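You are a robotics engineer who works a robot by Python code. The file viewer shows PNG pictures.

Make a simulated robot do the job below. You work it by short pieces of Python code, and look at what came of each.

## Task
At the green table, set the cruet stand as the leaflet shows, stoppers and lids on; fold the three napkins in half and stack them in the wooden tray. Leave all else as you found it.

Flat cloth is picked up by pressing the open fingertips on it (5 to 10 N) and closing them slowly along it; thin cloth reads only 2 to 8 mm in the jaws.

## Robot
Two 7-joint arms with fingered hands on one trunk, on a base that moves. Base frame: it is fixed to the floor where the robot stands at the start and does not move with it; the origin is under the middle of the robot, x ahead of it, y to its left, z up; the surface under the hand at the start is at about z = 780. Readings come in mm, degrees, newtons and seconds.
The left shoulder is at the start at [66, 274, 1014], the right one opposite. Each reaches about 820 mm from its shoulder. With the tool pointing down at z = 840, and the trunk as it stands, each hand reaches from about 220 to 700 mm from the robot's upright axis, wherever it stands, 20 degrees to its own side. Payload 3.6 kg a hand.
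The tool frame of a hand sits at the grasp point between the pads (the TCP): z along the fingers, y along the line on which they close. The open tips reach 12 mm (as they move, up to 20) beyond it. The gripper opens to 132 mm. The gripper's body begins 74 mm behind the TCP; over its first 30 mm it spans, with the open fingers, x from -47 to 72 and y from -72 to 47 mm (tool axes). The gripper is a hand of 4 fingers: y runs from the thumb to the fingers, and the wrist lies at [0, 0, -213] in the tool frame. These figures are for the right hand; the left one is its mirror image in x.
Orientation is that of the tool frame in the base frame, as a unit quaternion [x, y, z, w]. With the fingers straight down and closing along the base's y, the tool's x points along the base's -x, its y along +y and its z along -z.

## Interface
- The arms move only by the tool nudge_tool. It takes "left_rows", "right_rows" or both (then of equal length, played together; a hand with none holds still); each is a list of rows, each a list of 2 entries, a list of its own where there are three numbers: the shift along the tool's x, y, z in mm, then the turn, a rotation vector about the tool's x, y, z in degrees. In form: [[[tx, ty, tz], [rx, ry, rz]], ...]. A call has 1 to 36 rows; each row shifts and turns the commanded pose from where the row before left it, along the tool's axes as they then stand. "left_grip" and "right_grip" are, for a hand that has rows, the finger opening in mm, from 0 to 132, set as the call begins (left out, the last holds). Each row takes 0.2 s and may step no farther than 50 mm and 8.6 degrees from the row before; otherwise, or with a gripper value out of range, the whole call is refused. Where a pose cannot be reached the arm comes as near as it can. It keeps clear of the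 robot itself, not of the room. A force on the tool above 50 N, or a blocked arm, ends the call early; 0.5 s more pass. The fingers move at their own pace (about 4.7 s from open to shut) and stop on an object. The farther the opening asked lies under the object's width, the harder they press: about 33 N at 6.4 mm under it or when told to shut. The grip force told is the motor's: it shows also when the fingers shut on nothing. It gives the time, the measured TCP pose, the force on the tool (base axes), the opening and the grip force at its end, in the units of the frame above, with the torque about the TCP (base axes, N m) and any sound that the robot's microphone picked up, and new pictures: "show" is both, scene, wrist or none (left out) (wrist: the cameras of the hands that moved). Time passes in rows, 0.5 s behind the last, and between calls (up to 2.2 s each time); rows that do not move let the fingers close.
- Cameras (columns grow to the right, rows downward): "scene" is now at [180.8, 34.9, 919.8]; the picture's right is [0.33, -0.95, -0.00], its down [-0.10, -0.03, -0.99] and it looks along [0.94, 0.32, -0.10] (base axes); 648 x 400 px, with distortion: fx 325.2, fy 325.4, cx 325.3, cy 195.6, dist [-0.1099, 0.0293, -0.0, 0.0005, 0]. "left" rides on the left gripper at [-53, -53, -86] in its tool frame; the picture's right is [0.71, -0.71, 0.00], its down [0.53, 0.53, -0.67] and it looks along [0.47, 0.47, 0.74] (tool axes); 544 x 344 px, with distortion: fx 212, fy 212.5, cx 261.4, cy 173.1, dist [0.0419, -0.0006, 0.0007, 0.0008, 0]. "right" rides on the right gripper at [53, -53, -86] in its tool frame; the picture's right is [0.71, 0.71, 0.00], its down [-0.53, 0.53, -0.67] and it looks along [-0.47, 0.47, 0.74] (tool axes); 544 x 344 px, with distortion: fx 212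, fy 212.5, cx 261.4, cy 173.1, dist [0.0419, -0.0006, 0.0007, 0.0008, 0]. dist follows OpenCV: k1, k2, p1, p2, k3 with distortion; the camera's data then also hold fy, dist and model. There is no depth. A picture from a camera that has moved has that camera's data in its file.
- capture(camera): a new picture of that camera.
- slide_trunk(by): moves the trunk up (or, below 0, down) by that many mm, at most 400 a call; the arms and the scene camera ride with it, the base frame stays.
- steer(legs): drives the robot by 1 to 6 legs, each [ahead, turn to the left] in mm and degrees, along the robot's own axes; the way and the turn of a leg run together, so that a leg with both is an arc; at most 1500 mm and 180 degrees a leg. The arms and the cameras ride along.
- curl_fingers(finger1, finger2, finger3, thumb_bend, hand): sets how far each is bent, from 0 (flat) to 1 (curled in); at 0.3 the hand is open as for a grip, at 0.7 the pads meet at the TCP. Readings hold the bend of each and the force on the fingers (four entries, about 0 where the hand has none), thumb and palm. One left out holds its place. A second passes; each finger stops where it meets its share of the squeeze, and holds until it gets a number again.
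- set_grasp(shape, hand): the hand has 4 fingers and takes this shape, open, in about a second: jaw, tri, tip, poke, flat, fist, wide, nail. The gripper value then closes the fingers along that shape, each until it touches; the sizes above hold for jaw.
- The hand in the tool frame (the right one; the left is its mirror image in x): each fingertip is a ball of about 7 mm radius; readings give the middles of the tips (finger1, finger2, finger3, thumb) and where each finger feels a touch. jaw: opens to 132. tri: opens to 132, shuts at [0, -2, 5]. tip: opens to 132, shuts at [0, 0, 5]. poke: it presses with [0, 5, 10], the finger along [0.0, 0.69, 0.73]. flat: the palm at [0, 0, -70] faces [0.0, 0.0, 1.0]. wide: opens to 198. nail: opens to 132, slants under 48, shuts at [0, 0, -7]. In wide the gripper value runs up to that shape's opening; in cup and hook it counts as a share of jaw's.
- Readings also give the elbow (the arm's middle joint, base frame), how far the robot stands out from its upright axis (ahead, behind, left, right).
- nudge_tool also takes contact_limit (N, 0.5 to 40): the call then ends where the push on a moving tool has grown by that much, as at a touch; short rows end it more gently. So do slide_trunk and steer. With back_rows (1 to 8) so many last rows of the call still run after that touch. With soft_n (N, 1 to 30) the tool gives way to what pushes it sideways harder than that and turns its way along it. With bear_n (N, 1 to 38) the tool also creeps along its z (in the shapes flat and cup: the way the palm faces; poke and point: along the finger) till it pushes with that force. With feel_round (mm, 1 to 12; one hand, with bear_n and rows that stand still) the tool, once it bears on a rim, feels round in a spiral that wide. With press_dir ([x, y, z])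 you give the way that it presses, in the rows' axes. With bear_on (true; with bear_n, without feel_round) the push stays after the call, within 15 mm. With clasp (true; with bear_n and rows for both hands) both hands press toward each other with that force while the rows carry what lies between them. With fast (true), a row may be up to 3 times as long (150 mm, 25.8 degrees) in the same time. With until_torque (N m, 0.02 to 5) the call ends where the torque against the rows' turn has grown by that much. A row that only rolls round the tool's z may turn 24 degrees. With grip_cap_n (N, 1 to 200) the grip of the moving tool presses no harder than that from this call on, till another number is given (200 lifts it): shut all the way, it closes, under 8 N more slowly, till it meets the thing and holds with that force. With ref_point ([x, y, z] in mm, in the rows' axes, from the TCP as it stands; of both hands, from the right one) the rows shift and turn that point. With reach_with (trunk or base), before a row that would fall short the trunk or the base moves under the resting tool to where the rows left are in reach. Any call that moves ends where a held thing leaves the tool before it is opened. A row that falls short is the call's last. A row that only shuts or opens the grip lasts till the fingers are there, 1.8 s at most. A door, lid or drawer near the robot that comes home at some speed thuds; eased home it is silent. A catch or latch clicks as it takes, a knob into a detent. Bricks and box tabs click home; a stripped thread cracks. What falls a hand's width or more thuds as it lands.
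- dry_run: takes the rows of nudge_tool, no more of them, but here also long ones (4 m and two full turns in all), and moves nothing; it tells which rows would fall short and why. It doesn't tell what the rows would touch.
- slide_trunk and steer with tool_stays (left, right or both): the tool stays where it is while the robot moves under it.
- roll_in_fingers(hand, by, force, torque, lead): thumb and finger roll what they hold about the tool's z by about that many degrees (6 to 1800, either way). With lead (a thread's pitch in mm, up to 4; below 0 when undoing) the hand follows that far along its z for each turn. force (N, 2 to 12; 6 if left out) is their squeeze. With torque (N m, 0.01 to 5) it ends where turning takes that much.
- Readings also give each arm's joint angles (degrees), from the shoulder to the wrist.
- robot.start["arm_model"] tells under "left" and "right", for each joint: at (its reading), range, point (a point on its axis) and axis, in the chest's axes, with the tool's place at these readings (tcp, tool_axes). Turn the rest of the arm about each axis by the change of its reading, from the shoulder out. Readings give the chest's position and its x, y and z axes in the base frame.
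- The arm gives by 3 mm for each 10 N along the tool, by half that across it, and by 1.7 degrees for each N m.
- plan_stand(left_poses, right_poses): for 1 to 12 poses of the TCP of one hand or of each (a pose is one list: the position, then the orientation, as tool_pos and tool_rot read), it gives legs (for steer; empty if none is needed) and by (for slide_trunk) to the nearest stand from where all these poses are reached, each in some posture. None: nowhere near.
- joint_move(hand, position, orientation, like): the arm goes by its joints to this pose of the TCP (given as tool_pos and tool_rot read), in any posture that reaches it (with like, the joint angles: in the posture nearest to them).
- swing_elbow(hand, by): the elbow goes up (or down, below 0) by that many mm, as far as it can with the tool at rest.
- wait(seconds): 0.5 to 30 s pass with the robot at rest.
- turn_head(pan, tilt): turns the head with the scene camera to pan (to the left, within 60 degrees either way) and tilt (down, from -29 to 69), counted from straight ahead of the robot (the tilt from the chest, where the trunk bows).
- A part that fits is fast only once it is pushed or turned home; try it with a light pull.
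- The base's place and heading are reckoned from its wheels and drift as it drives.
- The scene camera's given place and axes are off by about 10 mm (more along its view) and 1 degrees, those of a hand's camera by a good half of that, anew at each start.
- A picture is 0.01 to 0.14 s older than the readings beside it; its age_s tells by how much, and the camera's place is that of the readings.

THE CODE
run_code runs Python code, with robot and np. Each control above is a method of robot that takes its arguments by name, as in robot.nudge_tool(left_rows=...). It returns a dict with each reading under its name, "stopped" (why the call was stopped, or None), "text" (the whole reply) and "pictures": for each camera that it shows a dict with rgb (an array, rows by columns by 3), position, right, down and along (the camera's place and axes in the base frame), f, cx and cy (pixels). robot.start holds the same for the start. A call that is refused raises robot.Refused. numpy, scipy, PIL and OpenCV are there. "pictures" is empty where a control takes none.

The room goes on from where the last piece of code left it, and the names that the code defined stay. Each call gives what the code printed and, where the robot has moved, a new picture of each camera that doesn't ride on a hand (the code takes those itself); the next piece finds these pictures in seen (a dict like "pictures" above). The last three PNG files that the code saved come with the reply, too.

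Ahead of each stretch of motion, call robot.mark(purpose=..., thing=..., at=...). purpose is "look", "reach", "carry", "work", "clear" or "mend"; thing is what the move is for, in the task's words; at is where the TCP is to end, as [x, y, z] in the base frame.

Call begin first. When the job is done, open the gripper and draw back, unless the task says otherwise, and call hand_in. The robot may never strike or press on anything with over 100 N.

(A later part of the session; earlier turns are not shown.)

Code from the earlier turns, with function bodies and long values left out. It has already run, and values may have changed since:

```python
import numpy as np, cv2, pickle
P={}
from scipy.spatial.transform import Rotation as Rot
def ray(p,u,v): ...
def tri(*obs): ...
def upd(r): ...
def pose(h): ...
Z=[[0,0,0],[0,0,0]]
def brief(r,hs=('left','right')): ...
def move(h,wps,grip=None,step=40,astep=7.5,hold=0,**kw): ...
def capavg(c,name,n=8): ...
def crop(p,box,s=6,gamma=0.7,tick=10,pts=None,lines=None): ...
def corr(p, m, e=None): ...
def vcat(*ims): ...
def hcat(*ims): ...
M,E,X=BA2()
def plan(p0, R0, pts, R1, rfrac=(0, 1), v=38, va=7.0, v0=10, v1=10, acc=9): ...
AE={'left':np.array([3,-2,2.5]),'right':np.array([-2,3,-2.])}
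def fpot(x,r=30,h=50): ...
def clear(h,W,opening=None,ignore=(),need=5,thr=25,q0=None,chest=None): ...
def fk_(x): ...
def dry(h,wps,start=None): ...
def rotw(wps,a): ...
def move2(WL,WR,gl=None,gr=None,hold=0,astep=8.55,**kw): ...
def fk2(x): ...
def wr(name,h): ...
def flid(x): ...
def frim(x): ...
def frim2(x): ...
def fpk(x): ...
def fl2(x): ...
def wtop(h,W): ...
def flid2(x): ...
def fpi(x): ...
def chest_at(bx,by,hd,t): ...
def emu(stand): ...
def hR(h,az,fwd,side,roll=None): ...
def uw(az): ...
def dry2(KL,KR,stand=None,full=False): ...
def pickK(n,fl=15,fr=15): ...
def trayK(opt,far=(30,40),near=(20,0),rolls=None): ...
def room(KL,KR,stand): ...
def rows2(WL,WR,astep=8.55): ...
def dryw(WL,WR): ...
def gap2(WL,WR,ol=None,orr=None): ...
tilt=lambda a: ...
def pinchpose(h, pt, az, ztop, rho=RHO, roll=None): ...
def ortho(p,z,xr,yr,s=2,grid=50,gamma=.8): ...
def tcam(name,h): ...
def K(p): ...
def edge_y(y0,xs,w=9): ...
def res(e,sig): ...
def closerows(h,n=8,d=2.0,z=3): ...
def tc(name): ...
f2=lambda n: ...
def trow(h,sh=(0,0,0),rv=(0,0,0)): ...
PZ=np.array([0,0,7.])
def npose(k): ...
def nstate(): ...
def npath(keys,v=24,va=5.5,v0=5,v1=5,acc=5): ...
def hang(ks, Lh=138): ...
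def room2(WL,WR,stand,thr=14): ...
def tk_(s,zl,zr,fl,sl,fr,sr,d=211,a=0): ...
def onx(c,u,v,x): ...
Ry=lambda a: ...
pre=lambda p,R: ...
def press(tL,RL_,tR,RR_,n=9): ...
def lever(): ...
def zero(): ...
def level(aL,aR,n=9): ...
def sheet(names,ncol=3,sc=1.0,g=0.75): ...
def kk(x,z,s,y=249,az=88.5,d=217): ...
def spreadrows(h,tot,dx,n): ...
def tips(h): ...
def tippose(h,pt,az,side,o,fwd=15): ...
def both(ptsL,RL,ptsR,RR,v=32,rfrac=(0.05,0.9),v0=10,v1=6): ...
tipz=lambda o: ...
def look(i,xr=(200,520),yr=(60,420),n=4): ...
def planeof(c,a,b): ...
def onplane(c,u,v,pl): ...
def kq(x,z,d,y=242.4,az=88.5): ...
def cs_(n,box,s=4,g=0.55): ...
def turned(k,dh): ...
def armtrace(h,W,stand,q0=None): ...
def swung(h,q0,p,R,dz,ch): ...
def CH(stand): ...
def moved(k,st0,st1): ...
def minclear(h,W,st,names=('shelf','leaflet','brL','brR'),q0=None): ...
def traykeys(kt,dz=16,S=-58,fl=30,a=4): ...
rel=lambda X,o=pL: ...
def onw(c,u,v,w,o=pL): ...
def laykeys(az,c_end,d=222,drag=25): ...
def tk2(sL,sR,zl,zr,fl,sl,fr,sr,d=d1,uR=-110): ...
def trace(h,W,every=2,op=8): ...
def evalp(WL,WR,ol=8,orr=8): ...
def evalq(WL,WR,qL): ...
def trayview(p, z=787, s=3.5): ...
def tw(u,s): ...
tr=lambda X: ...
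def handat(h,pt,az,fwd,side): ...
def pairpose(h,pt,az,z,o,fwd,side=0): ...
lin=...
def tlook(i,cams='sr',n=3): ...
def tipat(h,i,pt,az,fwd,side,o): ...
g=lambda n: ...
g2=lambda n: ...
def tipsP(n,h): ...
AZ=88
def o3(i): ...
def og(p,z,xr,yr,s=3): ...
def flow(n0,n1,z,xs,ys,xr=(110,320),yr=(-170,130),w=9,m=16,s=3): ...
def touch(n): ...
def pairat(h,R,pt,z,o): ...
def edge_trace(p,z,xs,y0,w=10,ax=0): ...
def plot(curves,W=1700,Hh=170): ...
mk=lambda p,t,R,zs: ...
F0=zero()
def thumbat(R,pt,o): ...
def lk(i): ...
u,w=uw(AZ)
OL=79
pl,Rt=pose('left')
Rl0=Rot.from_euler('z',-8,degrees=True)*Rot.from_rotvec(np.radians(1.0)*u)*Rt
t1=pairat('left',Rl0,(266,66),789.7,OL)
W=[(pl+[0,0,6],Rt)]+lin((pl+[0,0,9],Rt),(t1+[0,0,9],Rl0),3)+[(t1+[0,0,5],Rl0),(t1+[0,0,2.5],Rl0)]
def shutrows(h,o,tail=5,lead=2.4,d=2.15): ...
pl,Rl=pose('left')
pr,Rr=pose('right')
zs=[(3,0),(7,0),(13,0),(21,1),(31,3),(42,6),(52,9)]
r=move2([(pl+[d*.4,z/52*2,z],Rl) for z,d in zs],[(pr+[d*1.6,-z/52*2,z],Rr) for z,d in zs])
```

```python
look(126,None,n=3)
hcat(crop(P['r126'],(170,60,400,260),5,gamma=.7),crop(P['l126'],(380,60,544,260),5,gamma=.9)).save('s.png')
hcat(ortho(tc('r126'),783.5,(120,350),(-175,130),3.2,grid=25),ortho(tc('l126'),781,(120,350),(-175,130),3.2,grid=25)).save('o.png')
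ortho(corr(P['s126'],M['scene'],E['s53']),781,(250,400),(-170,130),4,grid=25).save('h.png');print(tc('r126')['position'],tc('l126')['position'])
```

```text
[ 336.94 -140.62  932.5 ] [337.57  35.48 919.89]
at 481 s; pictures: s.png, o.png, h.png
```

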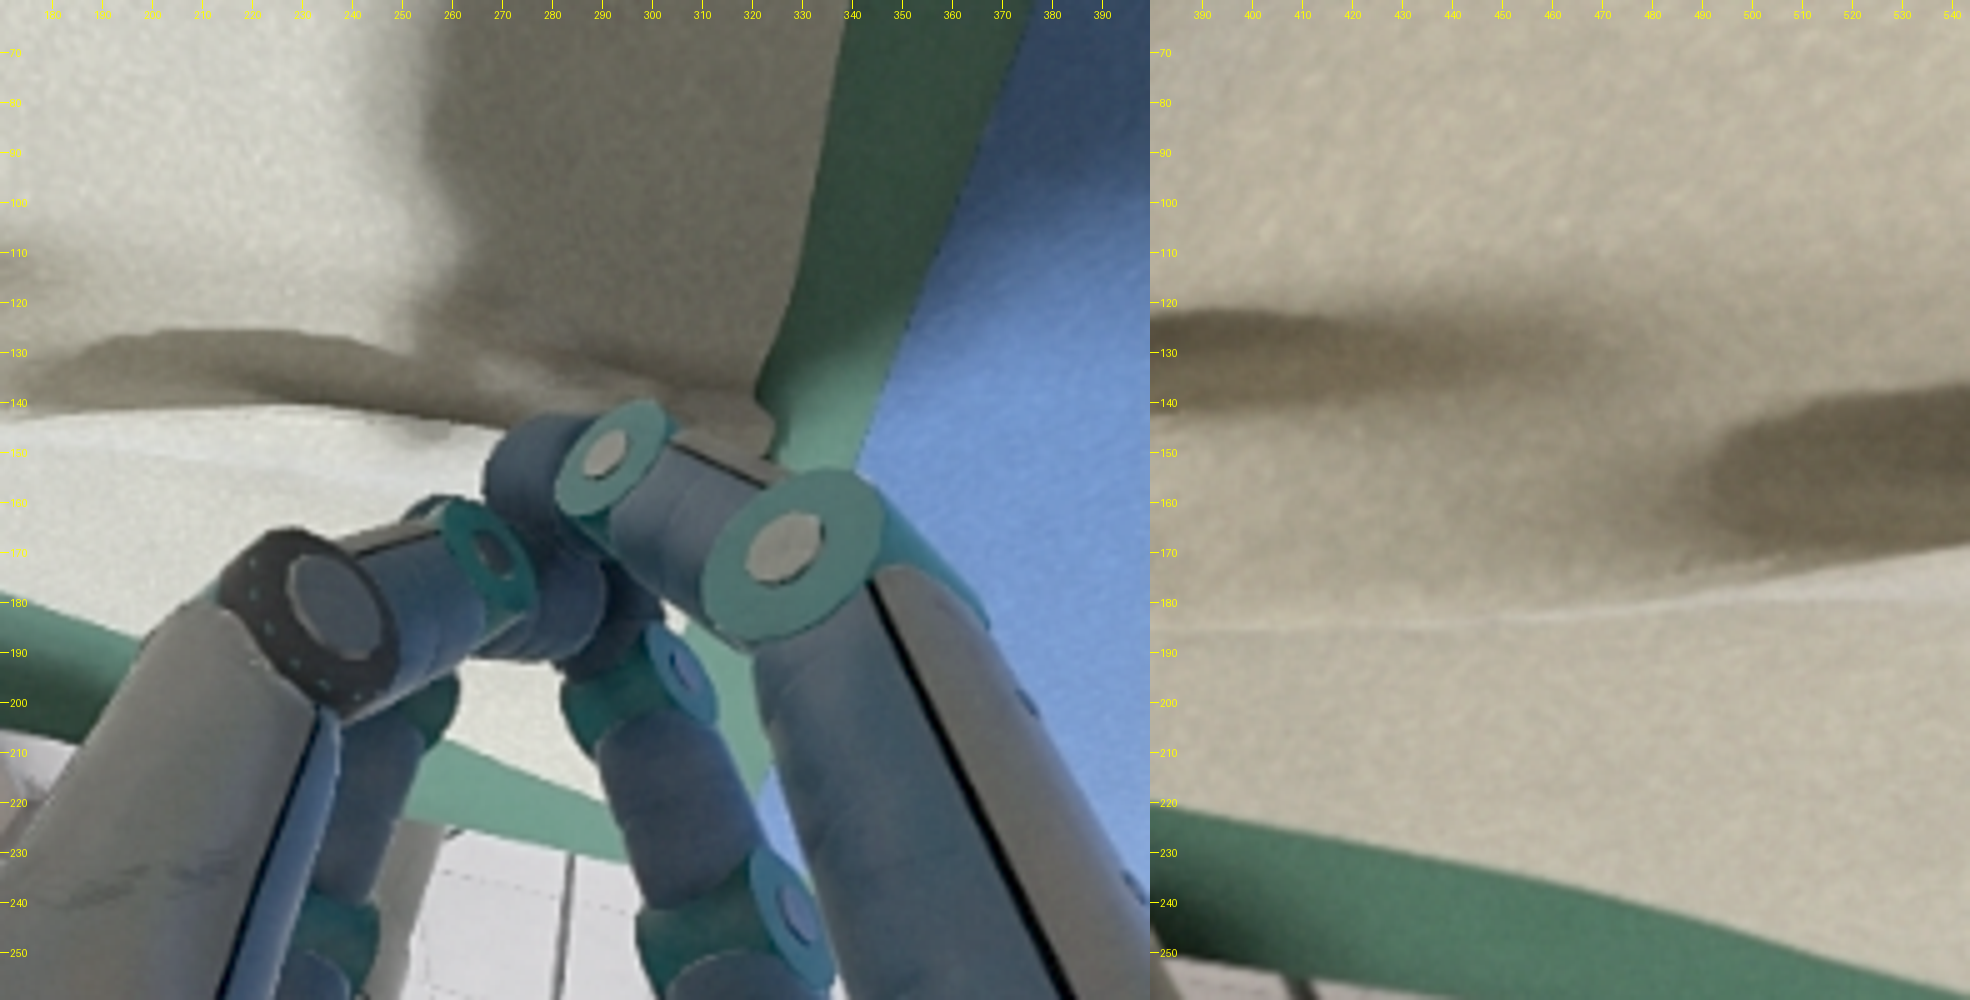

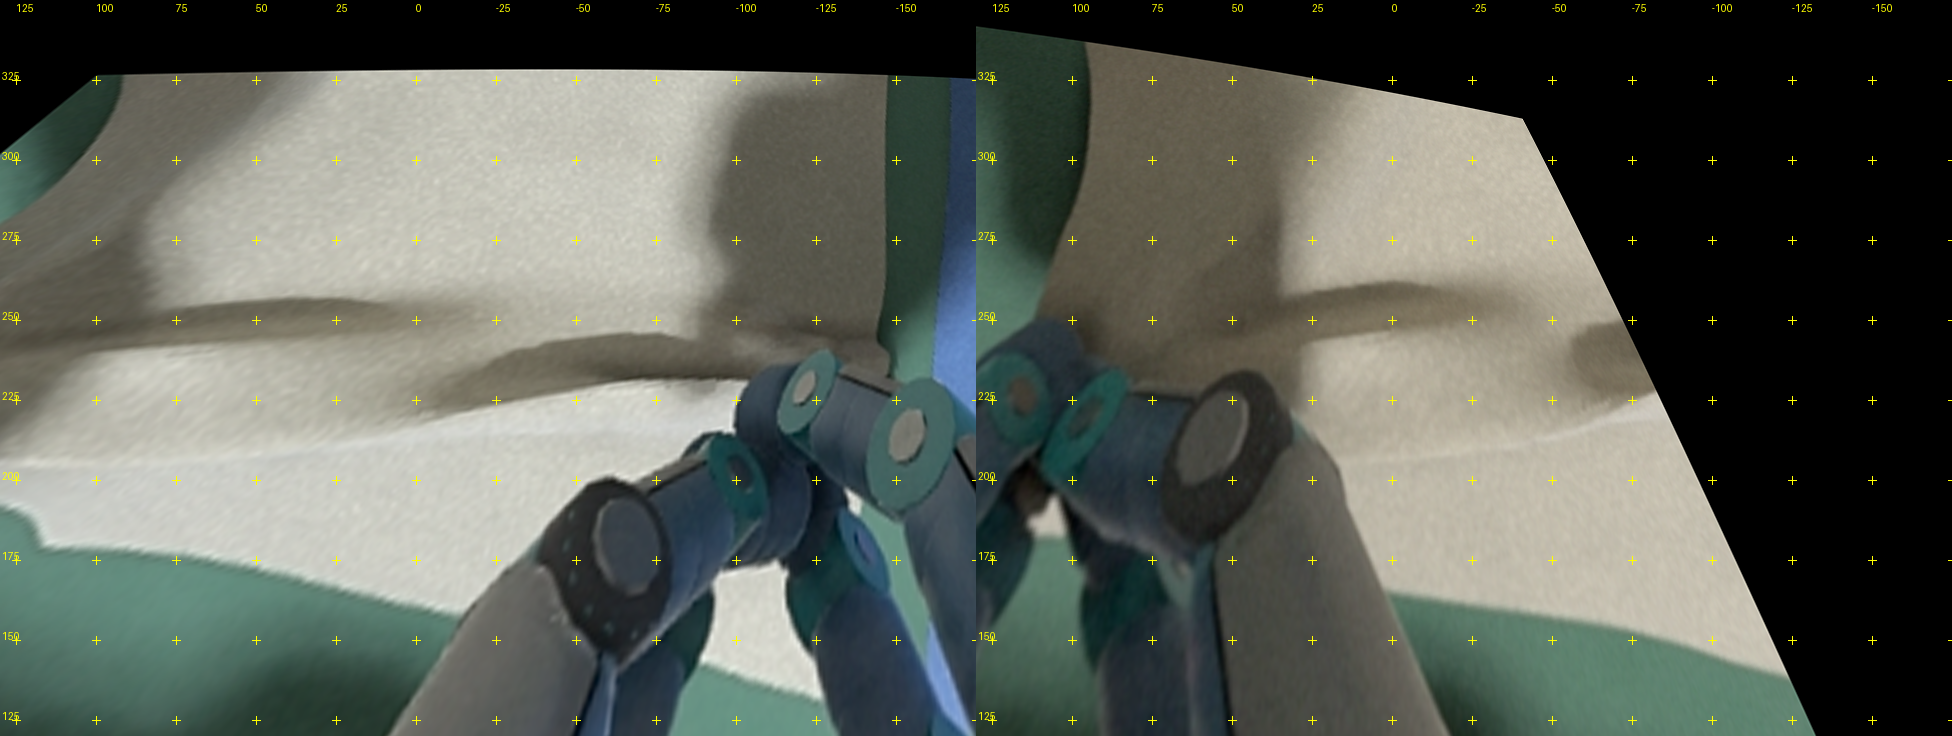

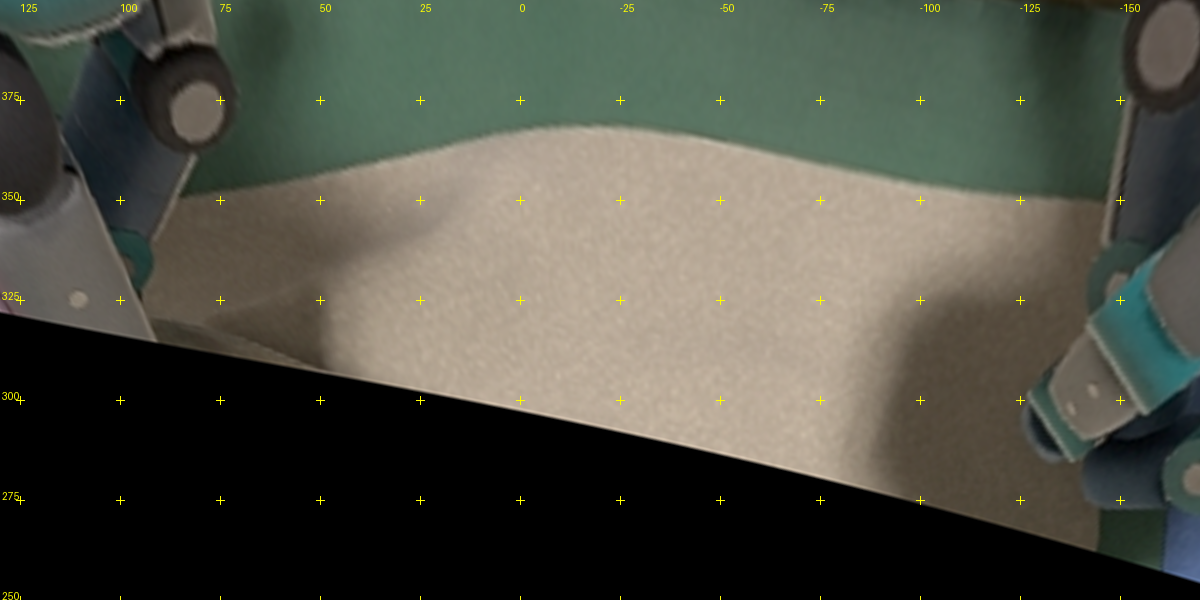

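```python
OR_=46;pr,Rr=pose('right')
tR=pairat('right',Rr,(242.5,-125),791.2,OR_);print(tR,pr)
W=plan(pr,Rr,[(pr+tR)/2+[-4,2,8],tR+[0,0,22],tR+[0,0,8]],Rr,v=9,v0=4,v1=3)
robot.mark(purpose='mend',thing='white napkin',at=[round(float(v)) for v in tR])
r=move('right',W,grip=OR_,astep=8.55);print(len(W),r['right_fingertips'],tips('right'))
capavg('right','r127',1)
hcat(crop(P['r127'],(170,60,400,280),4,gamma=.7),ortho(tc('r127'),783.5,(120,330),(-175,-30),4,grid=25)).save('s.png')
```

```text
[ 247.6  -108.3   800.79] [ 264.9 -122.2  846.2]
t 482.5 stopped None
right [247.8, -108.2, 807.7] [0.91, -0.394, -0.047, -0.12] F [0.5, 0.4, -0.7] T [-0.04, 0.08, 0.04] open 45.9 g 0.0 ff [0.0, 0.0, 0.0, 0.0, 0.1, 0.0] q [71.2, 39.0, -76.7, 124.4, 73.6, -73.3, -137.3] elb [197.1, -446.9, 1033.0]
["right joints allow a turn about the tool's z of: [330.0, -40.0]"]
6 [[30.0, -0.3, 6.8], [0.1, 29.8, 5.3], [-30.0, -0.2, 6.6], [0.1, -30.6, 5.2]] [[ 264.1 -124.9  796.5]
 [ 221.7 -124.1  797.9]
 [ 223.   -82.7  807.5]
 [ 265.7  -84.2  808.9]]
at 483 s; pictures: scene, s.png
```

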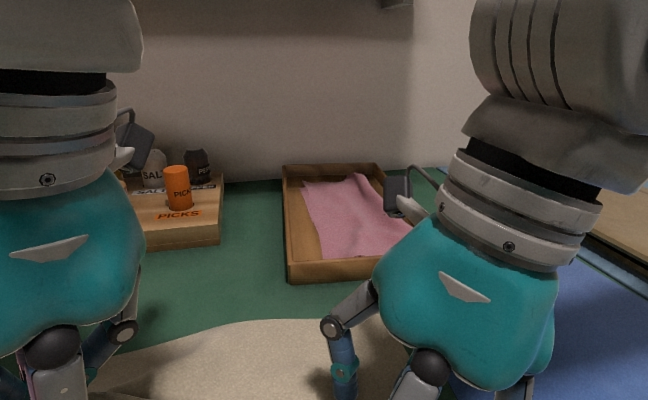

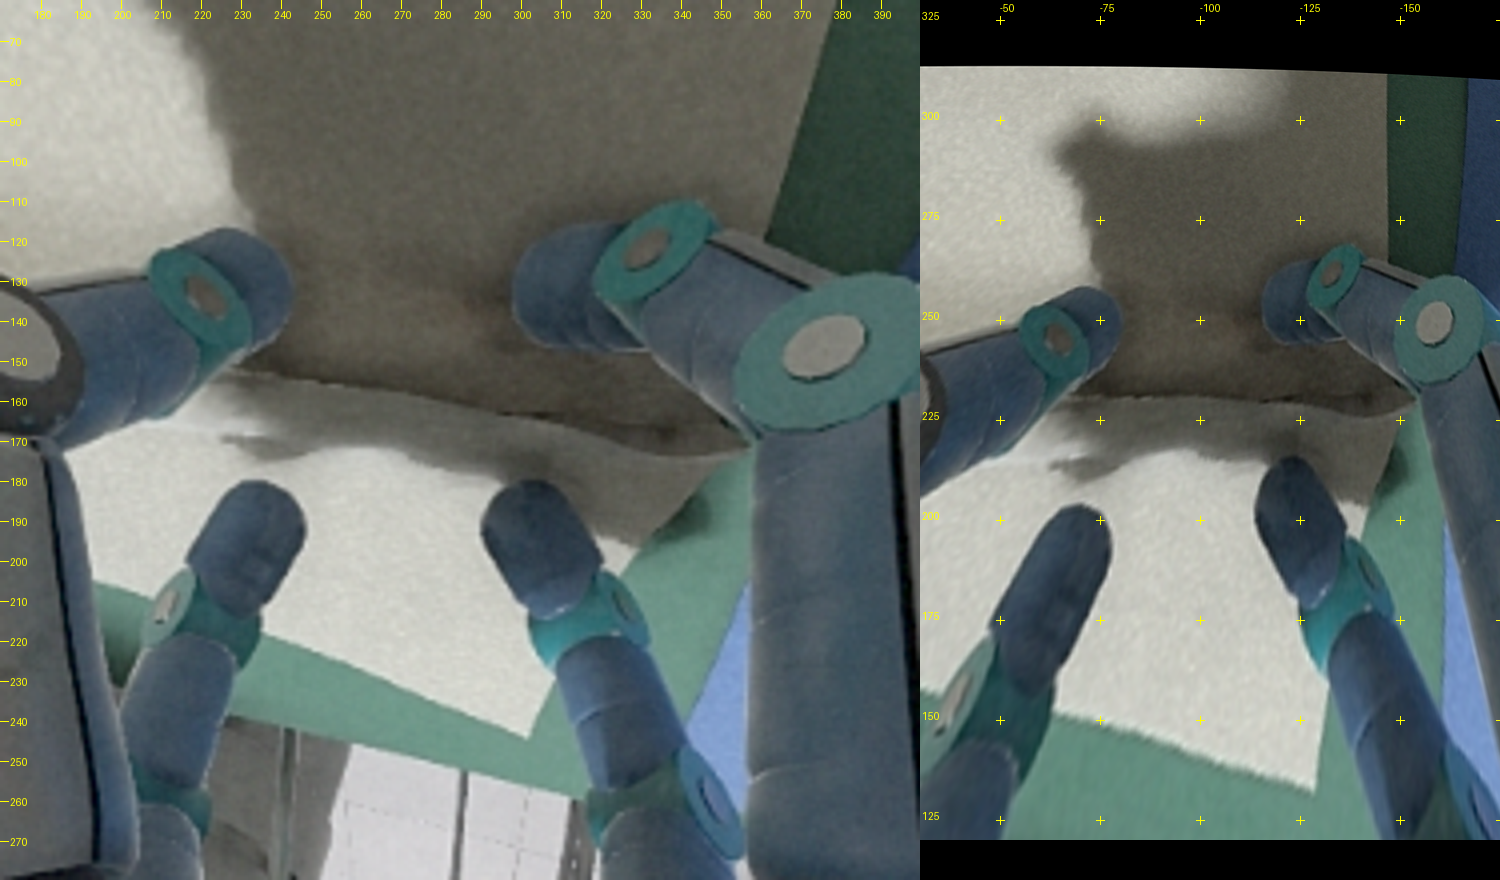

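```python
pr,Rr=pose('right')
r=move('right',[(pr+[.8,0,-3.6],Rr),(pr+[1.5,0,-6.2],Rr)]);print(tips('right'))
rows=shutrows('right',46,tail=4);up=pose('right')[1].inv().apply([0,0,1])
for i in range(2,7):rows[i]=[[round(float(x),3) for x in np.array(rows[i][0])+up*.5],[0,0,0]]
r=upd(robot.nudge_tool(right_rows=rows,right_grip=0,grip_cap_n=20));brief(r,['right']);print(r['right_fingertips'],tips('right'))
capavg('right','r128',1)
pr,Rr=pose('right')
r=move('right',[(pr+[d,0,z],Rr) for z,d in((3,0),(8,0),(15,1),(24,3),(34,6),(43,9))]);print(r['right_fingertips'],r['left_fingertips'],nstate().round(1))
look(129,None,n=1)
hcat(crop(P['r128'],(170,60,400,280),4,gamma=.7),crop(P['r129'],(170,60,400,280),4,gamma=.7)).save('o.png')
```

```text
t 483.2 stopped None
right [249.2, -108.8, 801.7] [0.91, -0.394, -0.046, -0.12] F [0.4, 0.2, -0.8] T [-0.01, 0.06, 0.04] open 45.9 g 0.1 ff [0.1, 0.1, 0.0, 0.0, 0.1, 0.1] q [70.6, 38.8, -77.2, 123.8, 72.9, -72.9, -137.8] elb [196.2, -446.8, 1029.8]
["right joints allow a turn about the tool's z of: [330.0, -40.0]"]
[[ 265.5 -125.6  790.5]
 [ 223.1 -124.7  791.8]
 [ 224.4  -83.3  801.4]
 [ 267.1  -84.8  802.9]]
t 485.9 stopped None
right [248.2, -124.0, 802.3] [0.91, -0.394, -0.047, -0.121] F [-0.6, -0.4, 5.6] T [-0.06, 0.05, 0.03] open 0.0 g 20.7 ff [0.1, 0.1, 0.1, 0.1, 0.0, 0.0] q [69.9, 41.9, -77.0, 125.1, 73.5, -72.2, -139.6] elb [187.2, -460.7, 1032.9]
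["right joints allow a turn about the tool's z of: [330.0, -30.0]"]
[[8.5, 0.3, 10.0], [0.4, 8.7, 11.3], [-6.4, 0.3, 9.9], [0.0, -1.1, 4.7]] [[ 249.4 -125.1  791.7]
 [ 237.7 -124.6  790.4]
 [ 239.2 -114.6  794.5]
 [ 244.5 -119.6  798.7]]
t 487.9 stopped None
right [257.8, -123.9, 843.2] [0.91, -0.394, -0.047, -0.121] F [0.1, 0.3, -0.5] T [-0.04, 0.01, 0.02] open 0.0 g 19.9 ff [0.0, 0.0, 0.0, 0.1, 0.0, 0.0] q [74.3, 43.0, -73.0, 125.5, 80.3, -74.6, -139.8] elb [192.9, -461.0, 1059.0]
["right joints allow a turn about the tool's z of: [320.0, -30.0]"]
[[8.5, 0.3, 10.0], [0.4, 8.7, 11.3], [-6.4, 0.3, 9.9], [0.0, -1.1, 4.7]] [[-6.6, -0.6, 9.2], [0.9, 6.1, 9.9], [12.3, -0.6, 5.8], [0.8, -3.3, 2.6]] [262.7 -21.9  84.6 196.4 840.1 837.1  14.9  -0.1  14.9   0.9]
at 489 s; pictures: scene, h.png, s.png, o.png
```

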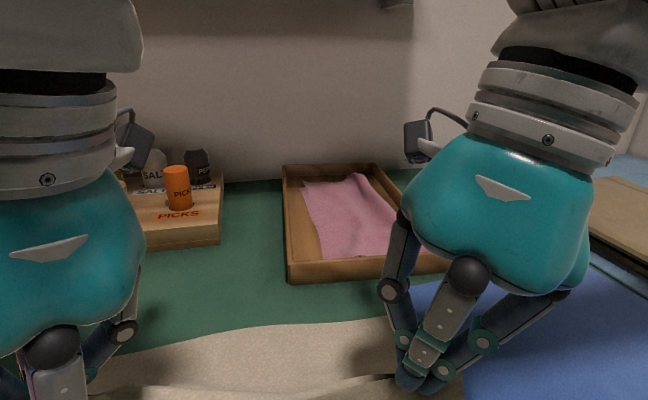

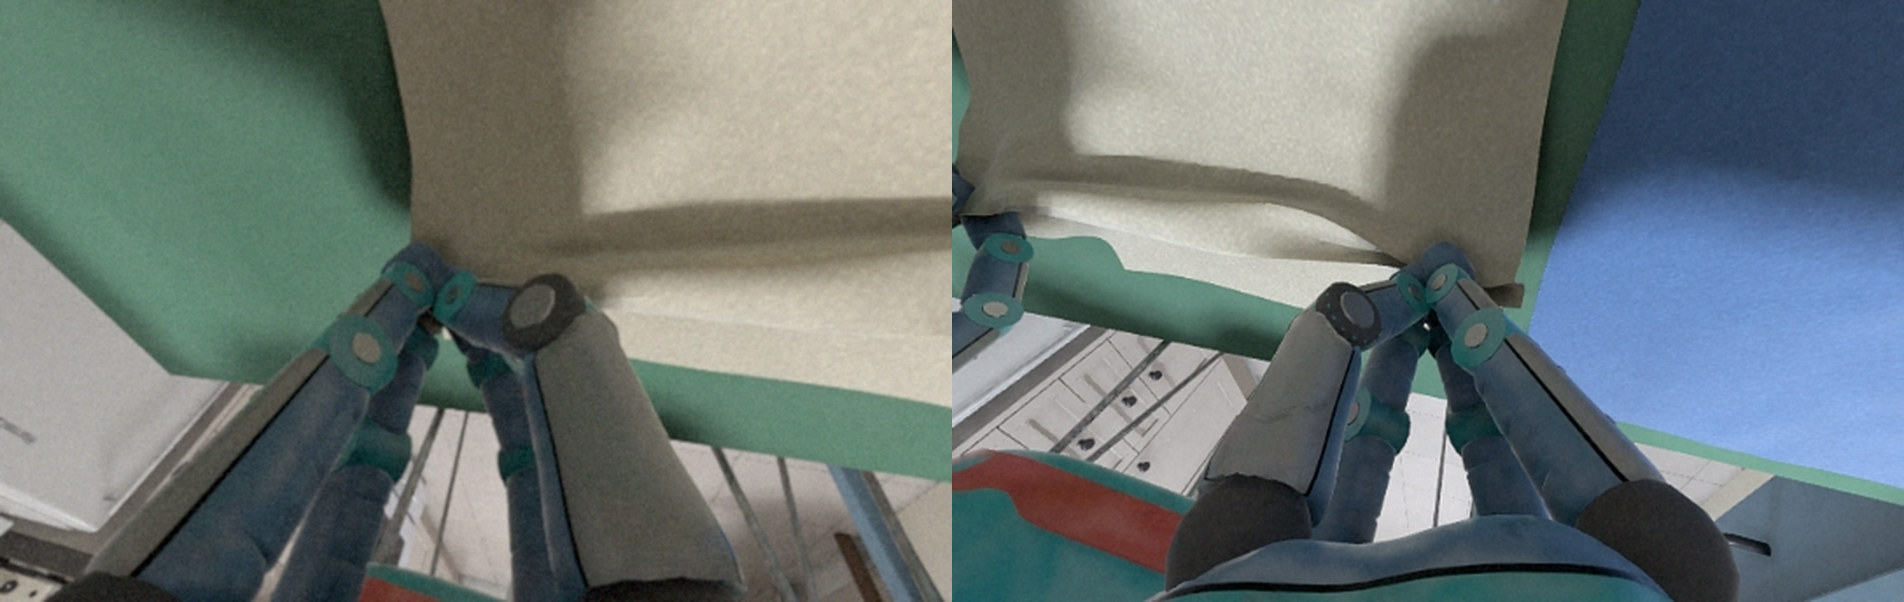

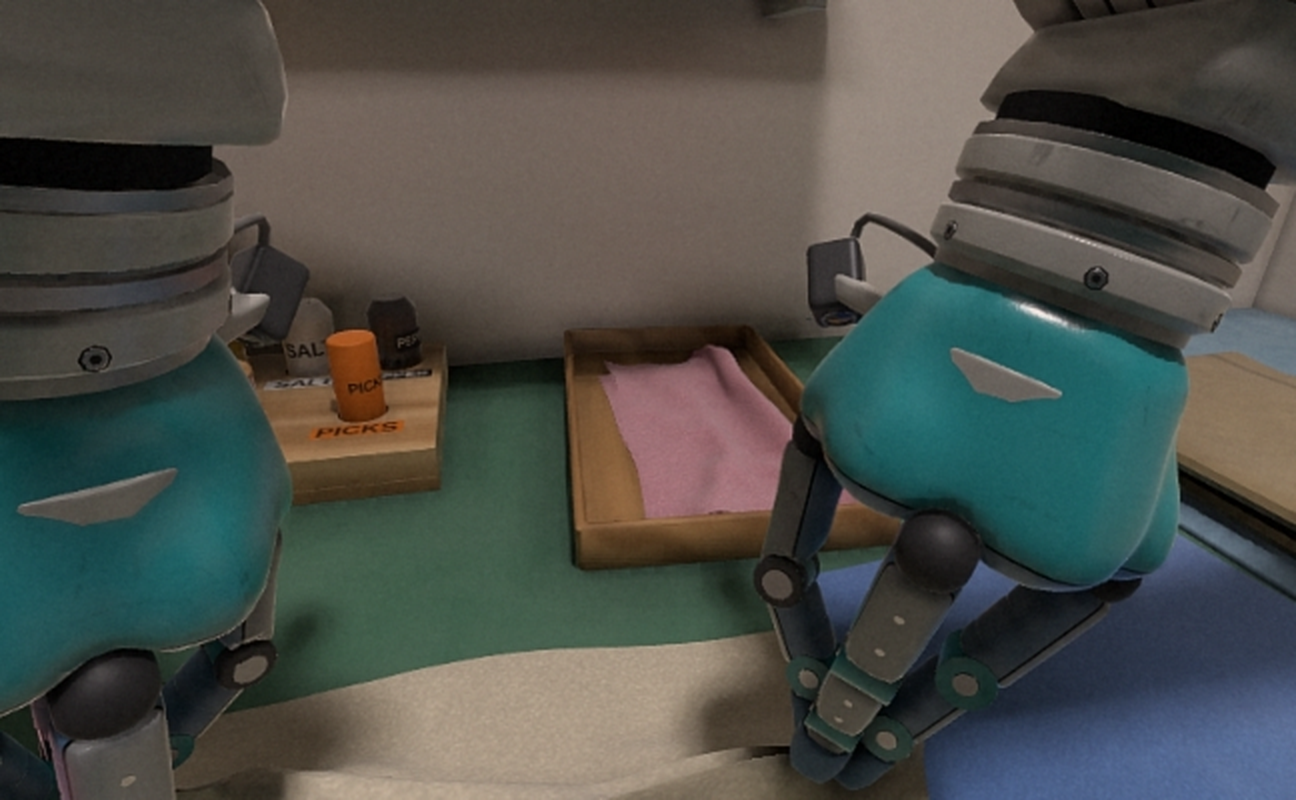

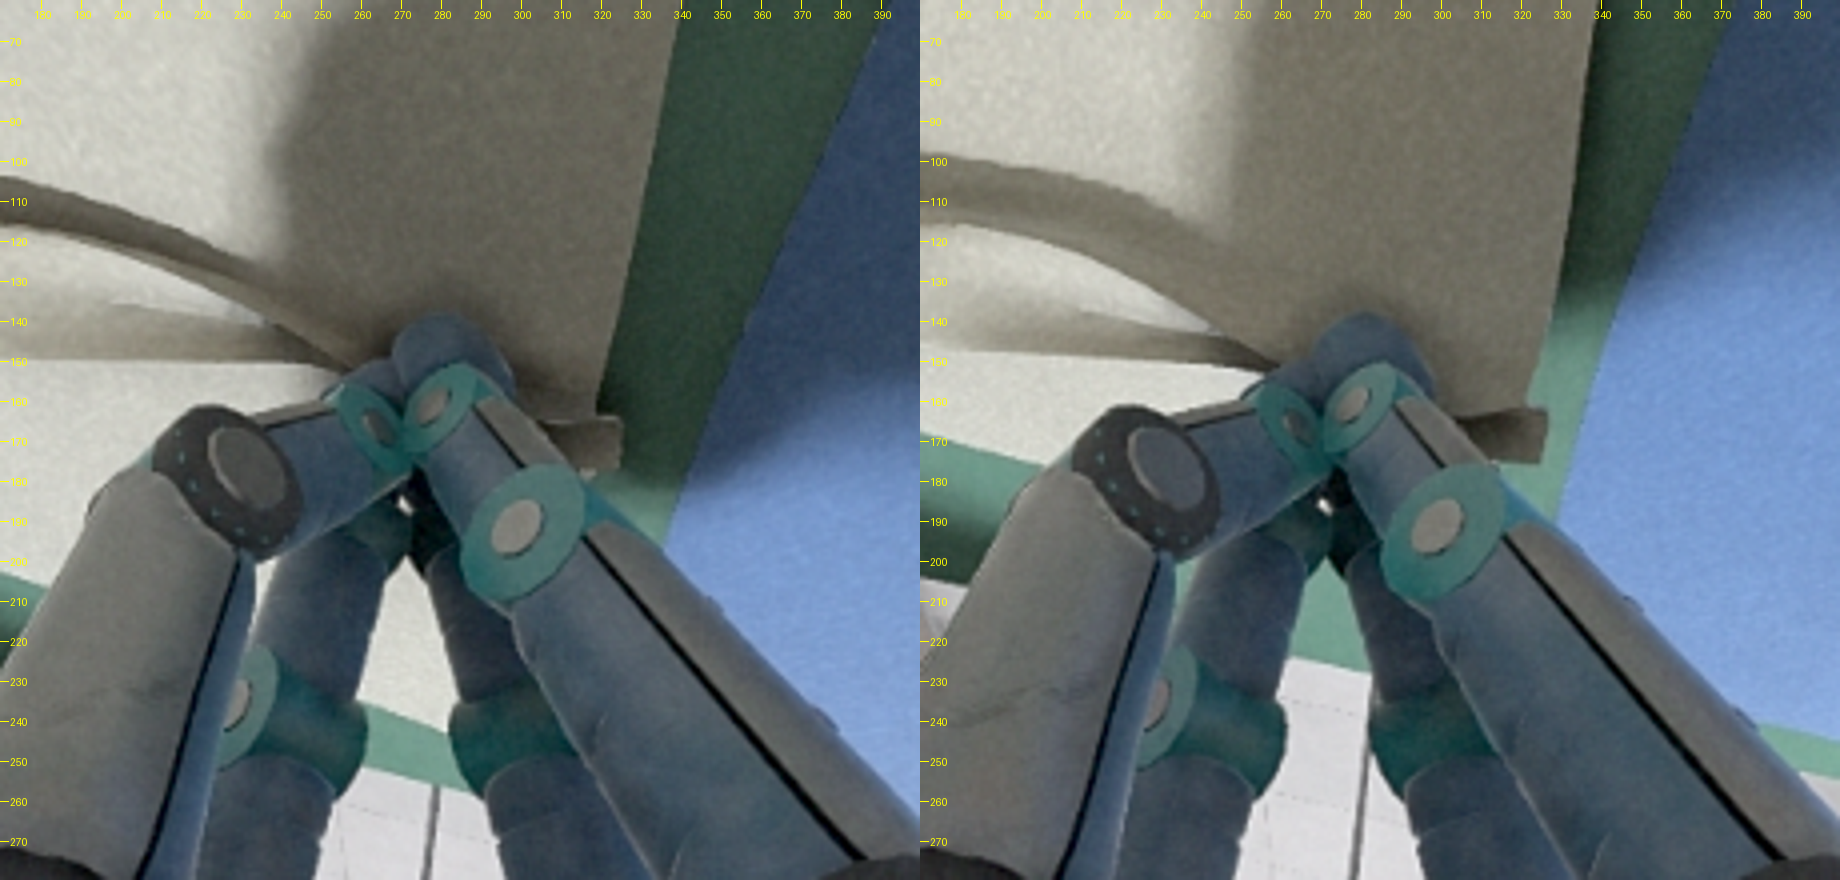

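```python
k0=nstate();d0=199
keys=[k0,[280,-20,80,198,895,895,16,-2,15,0],[322,-16,66,d0,940,945,19,-9,15,0],[372,-22,44,d0,946,958,24,-21,15,0]]
WL,WR,ks=npath(keys,v=20,va=4.5,v0=5,v1=4,acc=3)
o,g=evalp(WL,WR);print(len(WL),o,g,hang(ks,130));assert g[0]>15 and dryw(WL,WR)
robot.mark(purpose='carry',thing='white napkin',at=[round(float(v)) for v in WL[-1][0]])
r=move2(WL,WR,hold=2)
look(130,None,n=1);print(nstate().round(1))
```

```text
18 {'l': ({}, 'err', 0.0, 'j4', 122, 'j6', 95, 106), 'r': ({}, 'err', 0.0, 'j4', 120, 'j6', 74, 83)} (86, 'wrist', 'body', 17) {}
18 rows: every row is in reach
t 495.9 stopped None
left [436.5, 47.2, 948.9] [-0.029, 0.962, 0.016, 0.27] F [2.1, -0.4, -0.7] T [0.03, 0.23, 0.07] open 0.0 g 14.8 ff [0.1, 0.0, 0.0, 0.1, 0.0, 0.1] q [97.2, 48.4, -81.9, 122.5, -111.2, 91.7, 21.7] elb [375.0, 318.8, 1181.0]
right [303.2, -94.4, 964.2] [-0.695, 0.707, -0.001, 0.129] F [-0.1, 0.2, -0.3] T [-0.03, -0.02, 0.02] open 0.0 g 20.3 ff [0.1, 0.1, 0.0, 0.1, 0.0, 0.0] q [90.8, 38.3, -64.6, 120.5, 87.5, -84.6, -90.8] elb [225.0, -417.0, 1142.0]
["left joints allow a turn about the tool's z of: [200.0, -160.0]", "right joints allow a turn about the tool's z of: [260.0, -80.0]"]
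[371.7 -22.1  43.7 198.8 946.4 958.1  24.  -20.8  14.8   0.1]
at 497 s; pictures: scene, h.png, s.png
```

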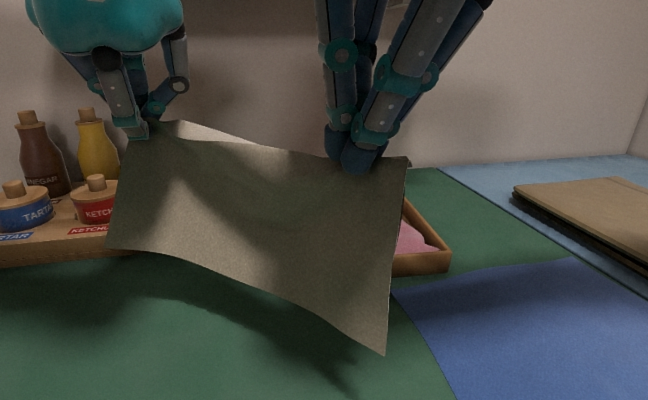

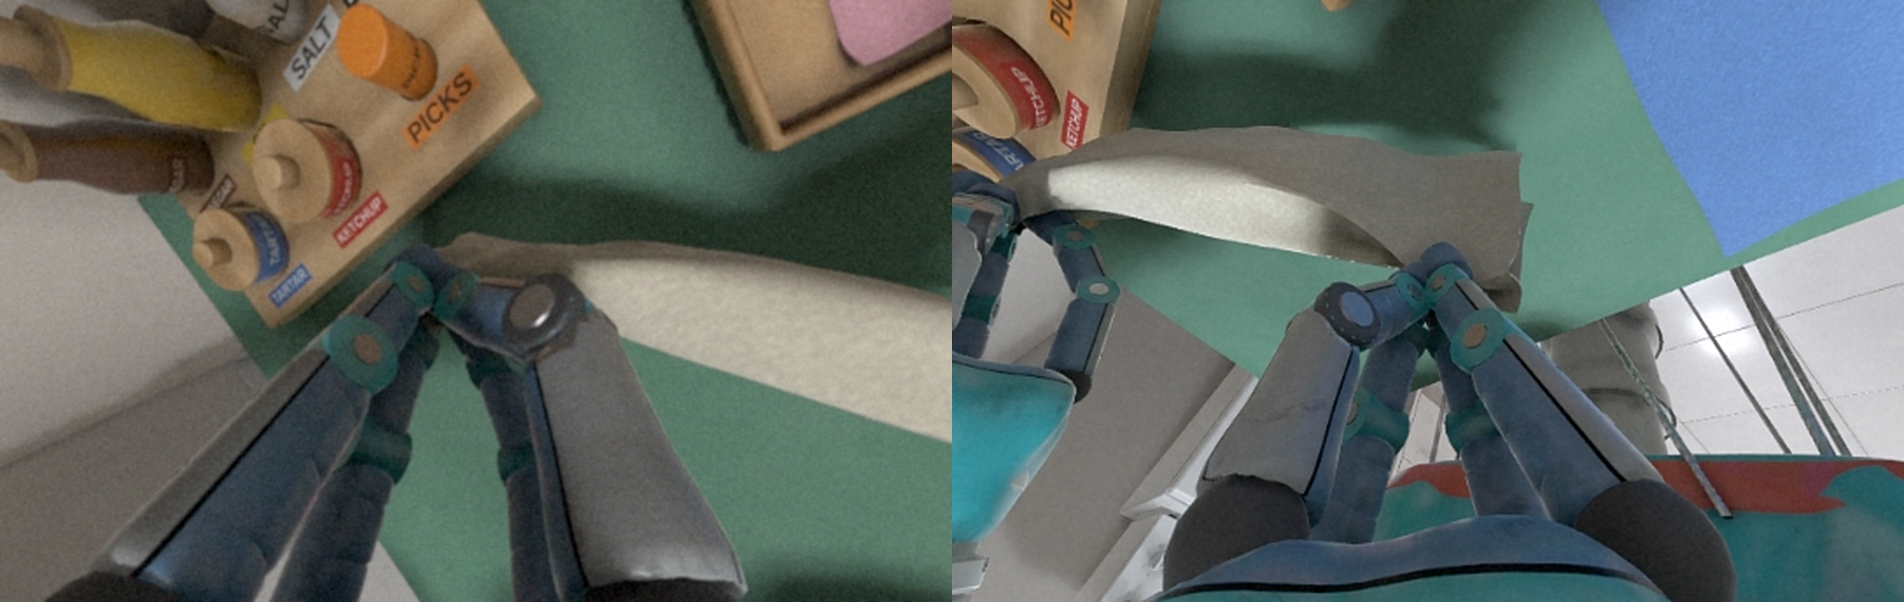

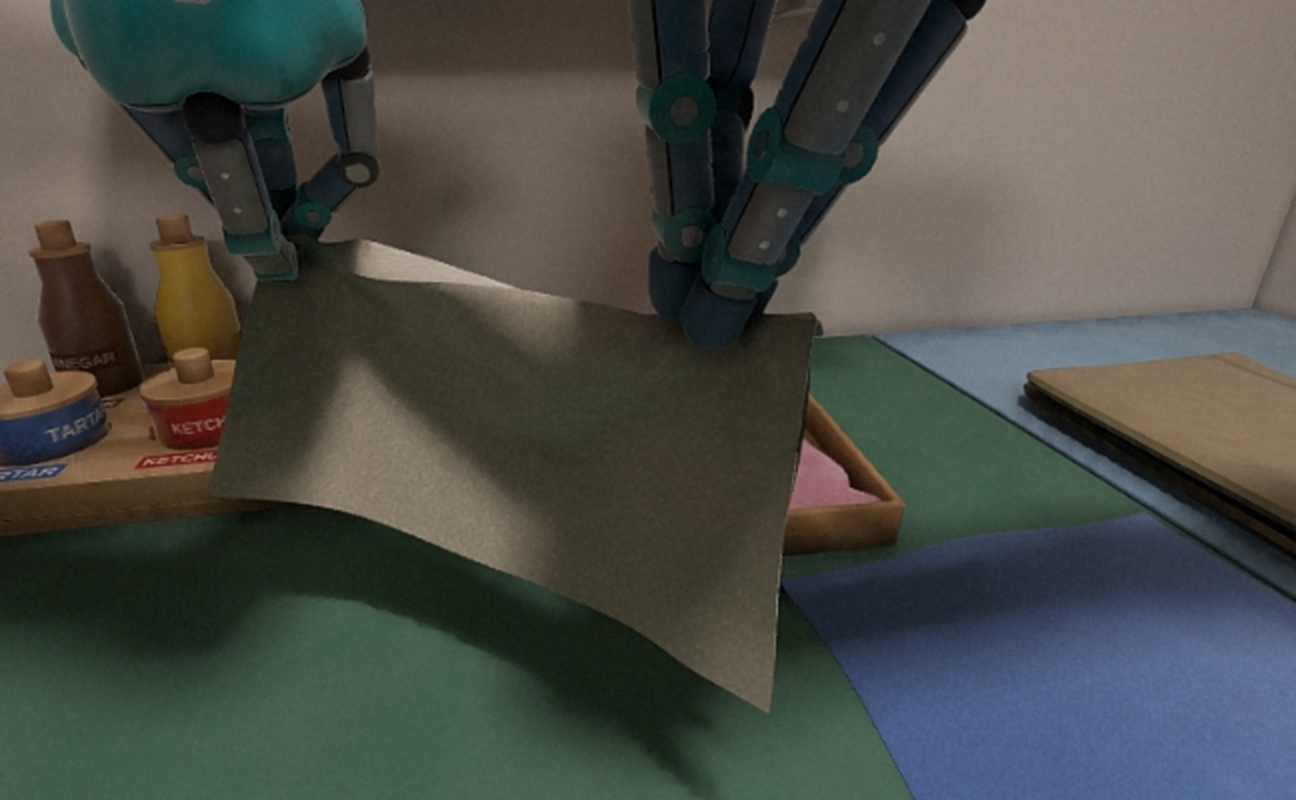

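```python
cs,cr,cl=corr(P['s130'],M['scene'],E['s53']),tc('r130'),tc('l130');k=nstate();u_,w_=uw(k[2])
pR=pose('right')[0]+AE['right']+pose('right')[1].apply(PZ);pL=pose('left')[0]+AE['left']+pose('left')[1].apply(PZ)
rl=lambda X,o:np.array([(X-o)@u_,(X-o)@w_,X[2]-o[2]]).round(0)
def onw2(c,U,V,w,o):o_,d=ray(c,U,V);return rl(o_+d*((o+w_*w-o_)@w_)/(d@w_),o)
for nm,uv in(('A',(332,117)),('B',(325,87.4))):
    X,e=tri((cs,384.3,355.7),(cr,*uv));print('near right corner as',nm,rl(X,pR),e)
print('far right corner',[onw2(cr,325,87.4,w,pR).tolist() for w in(-20,-10,0,10)])
print('near left corner',[onw2(cs,105.3,247.8,w,pL).tolist() for w in(-10,0,10,20)])
print('top right',[onw2(cs,407,157,w,pR).tolist() for w in(0,10)])
vcat(crop(P['r130'],(0,50,350,190),5,gamma=.6),crop(P['l130'],(200,110,544,270),5,gamma=.6)).save('a.png')
crop(P['s130'],(80,100,440,370),5,gamma=.55).save('b.png')
```

```text
near right corner as A [ -37.   24. -110.] [array([2. , 0.6]), array([-1.2,  0.1])]
near right corner as B [ -28.    5. -135.] [array([-3.1, -1. ]), array([ 2.1, -0.3])]
far right corner [[-24.0, -20.0, -65.0], [-25.0, -10.0, -92.0], [-26.0, -0.0, -119.0], [-26.0, 10.0, -147.0]]
near left corner [[205.0, -10.0, -211.0], [175.0, 0.0, -194.0], [144.0, 10.0, -177.0], [114.0, 20.0, -160.0]]
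top right [[-26.0, -0.0, -6.0], [-29.0, 10.0, -3.0]]
at 497 s; pictures: a.png, b.png
```

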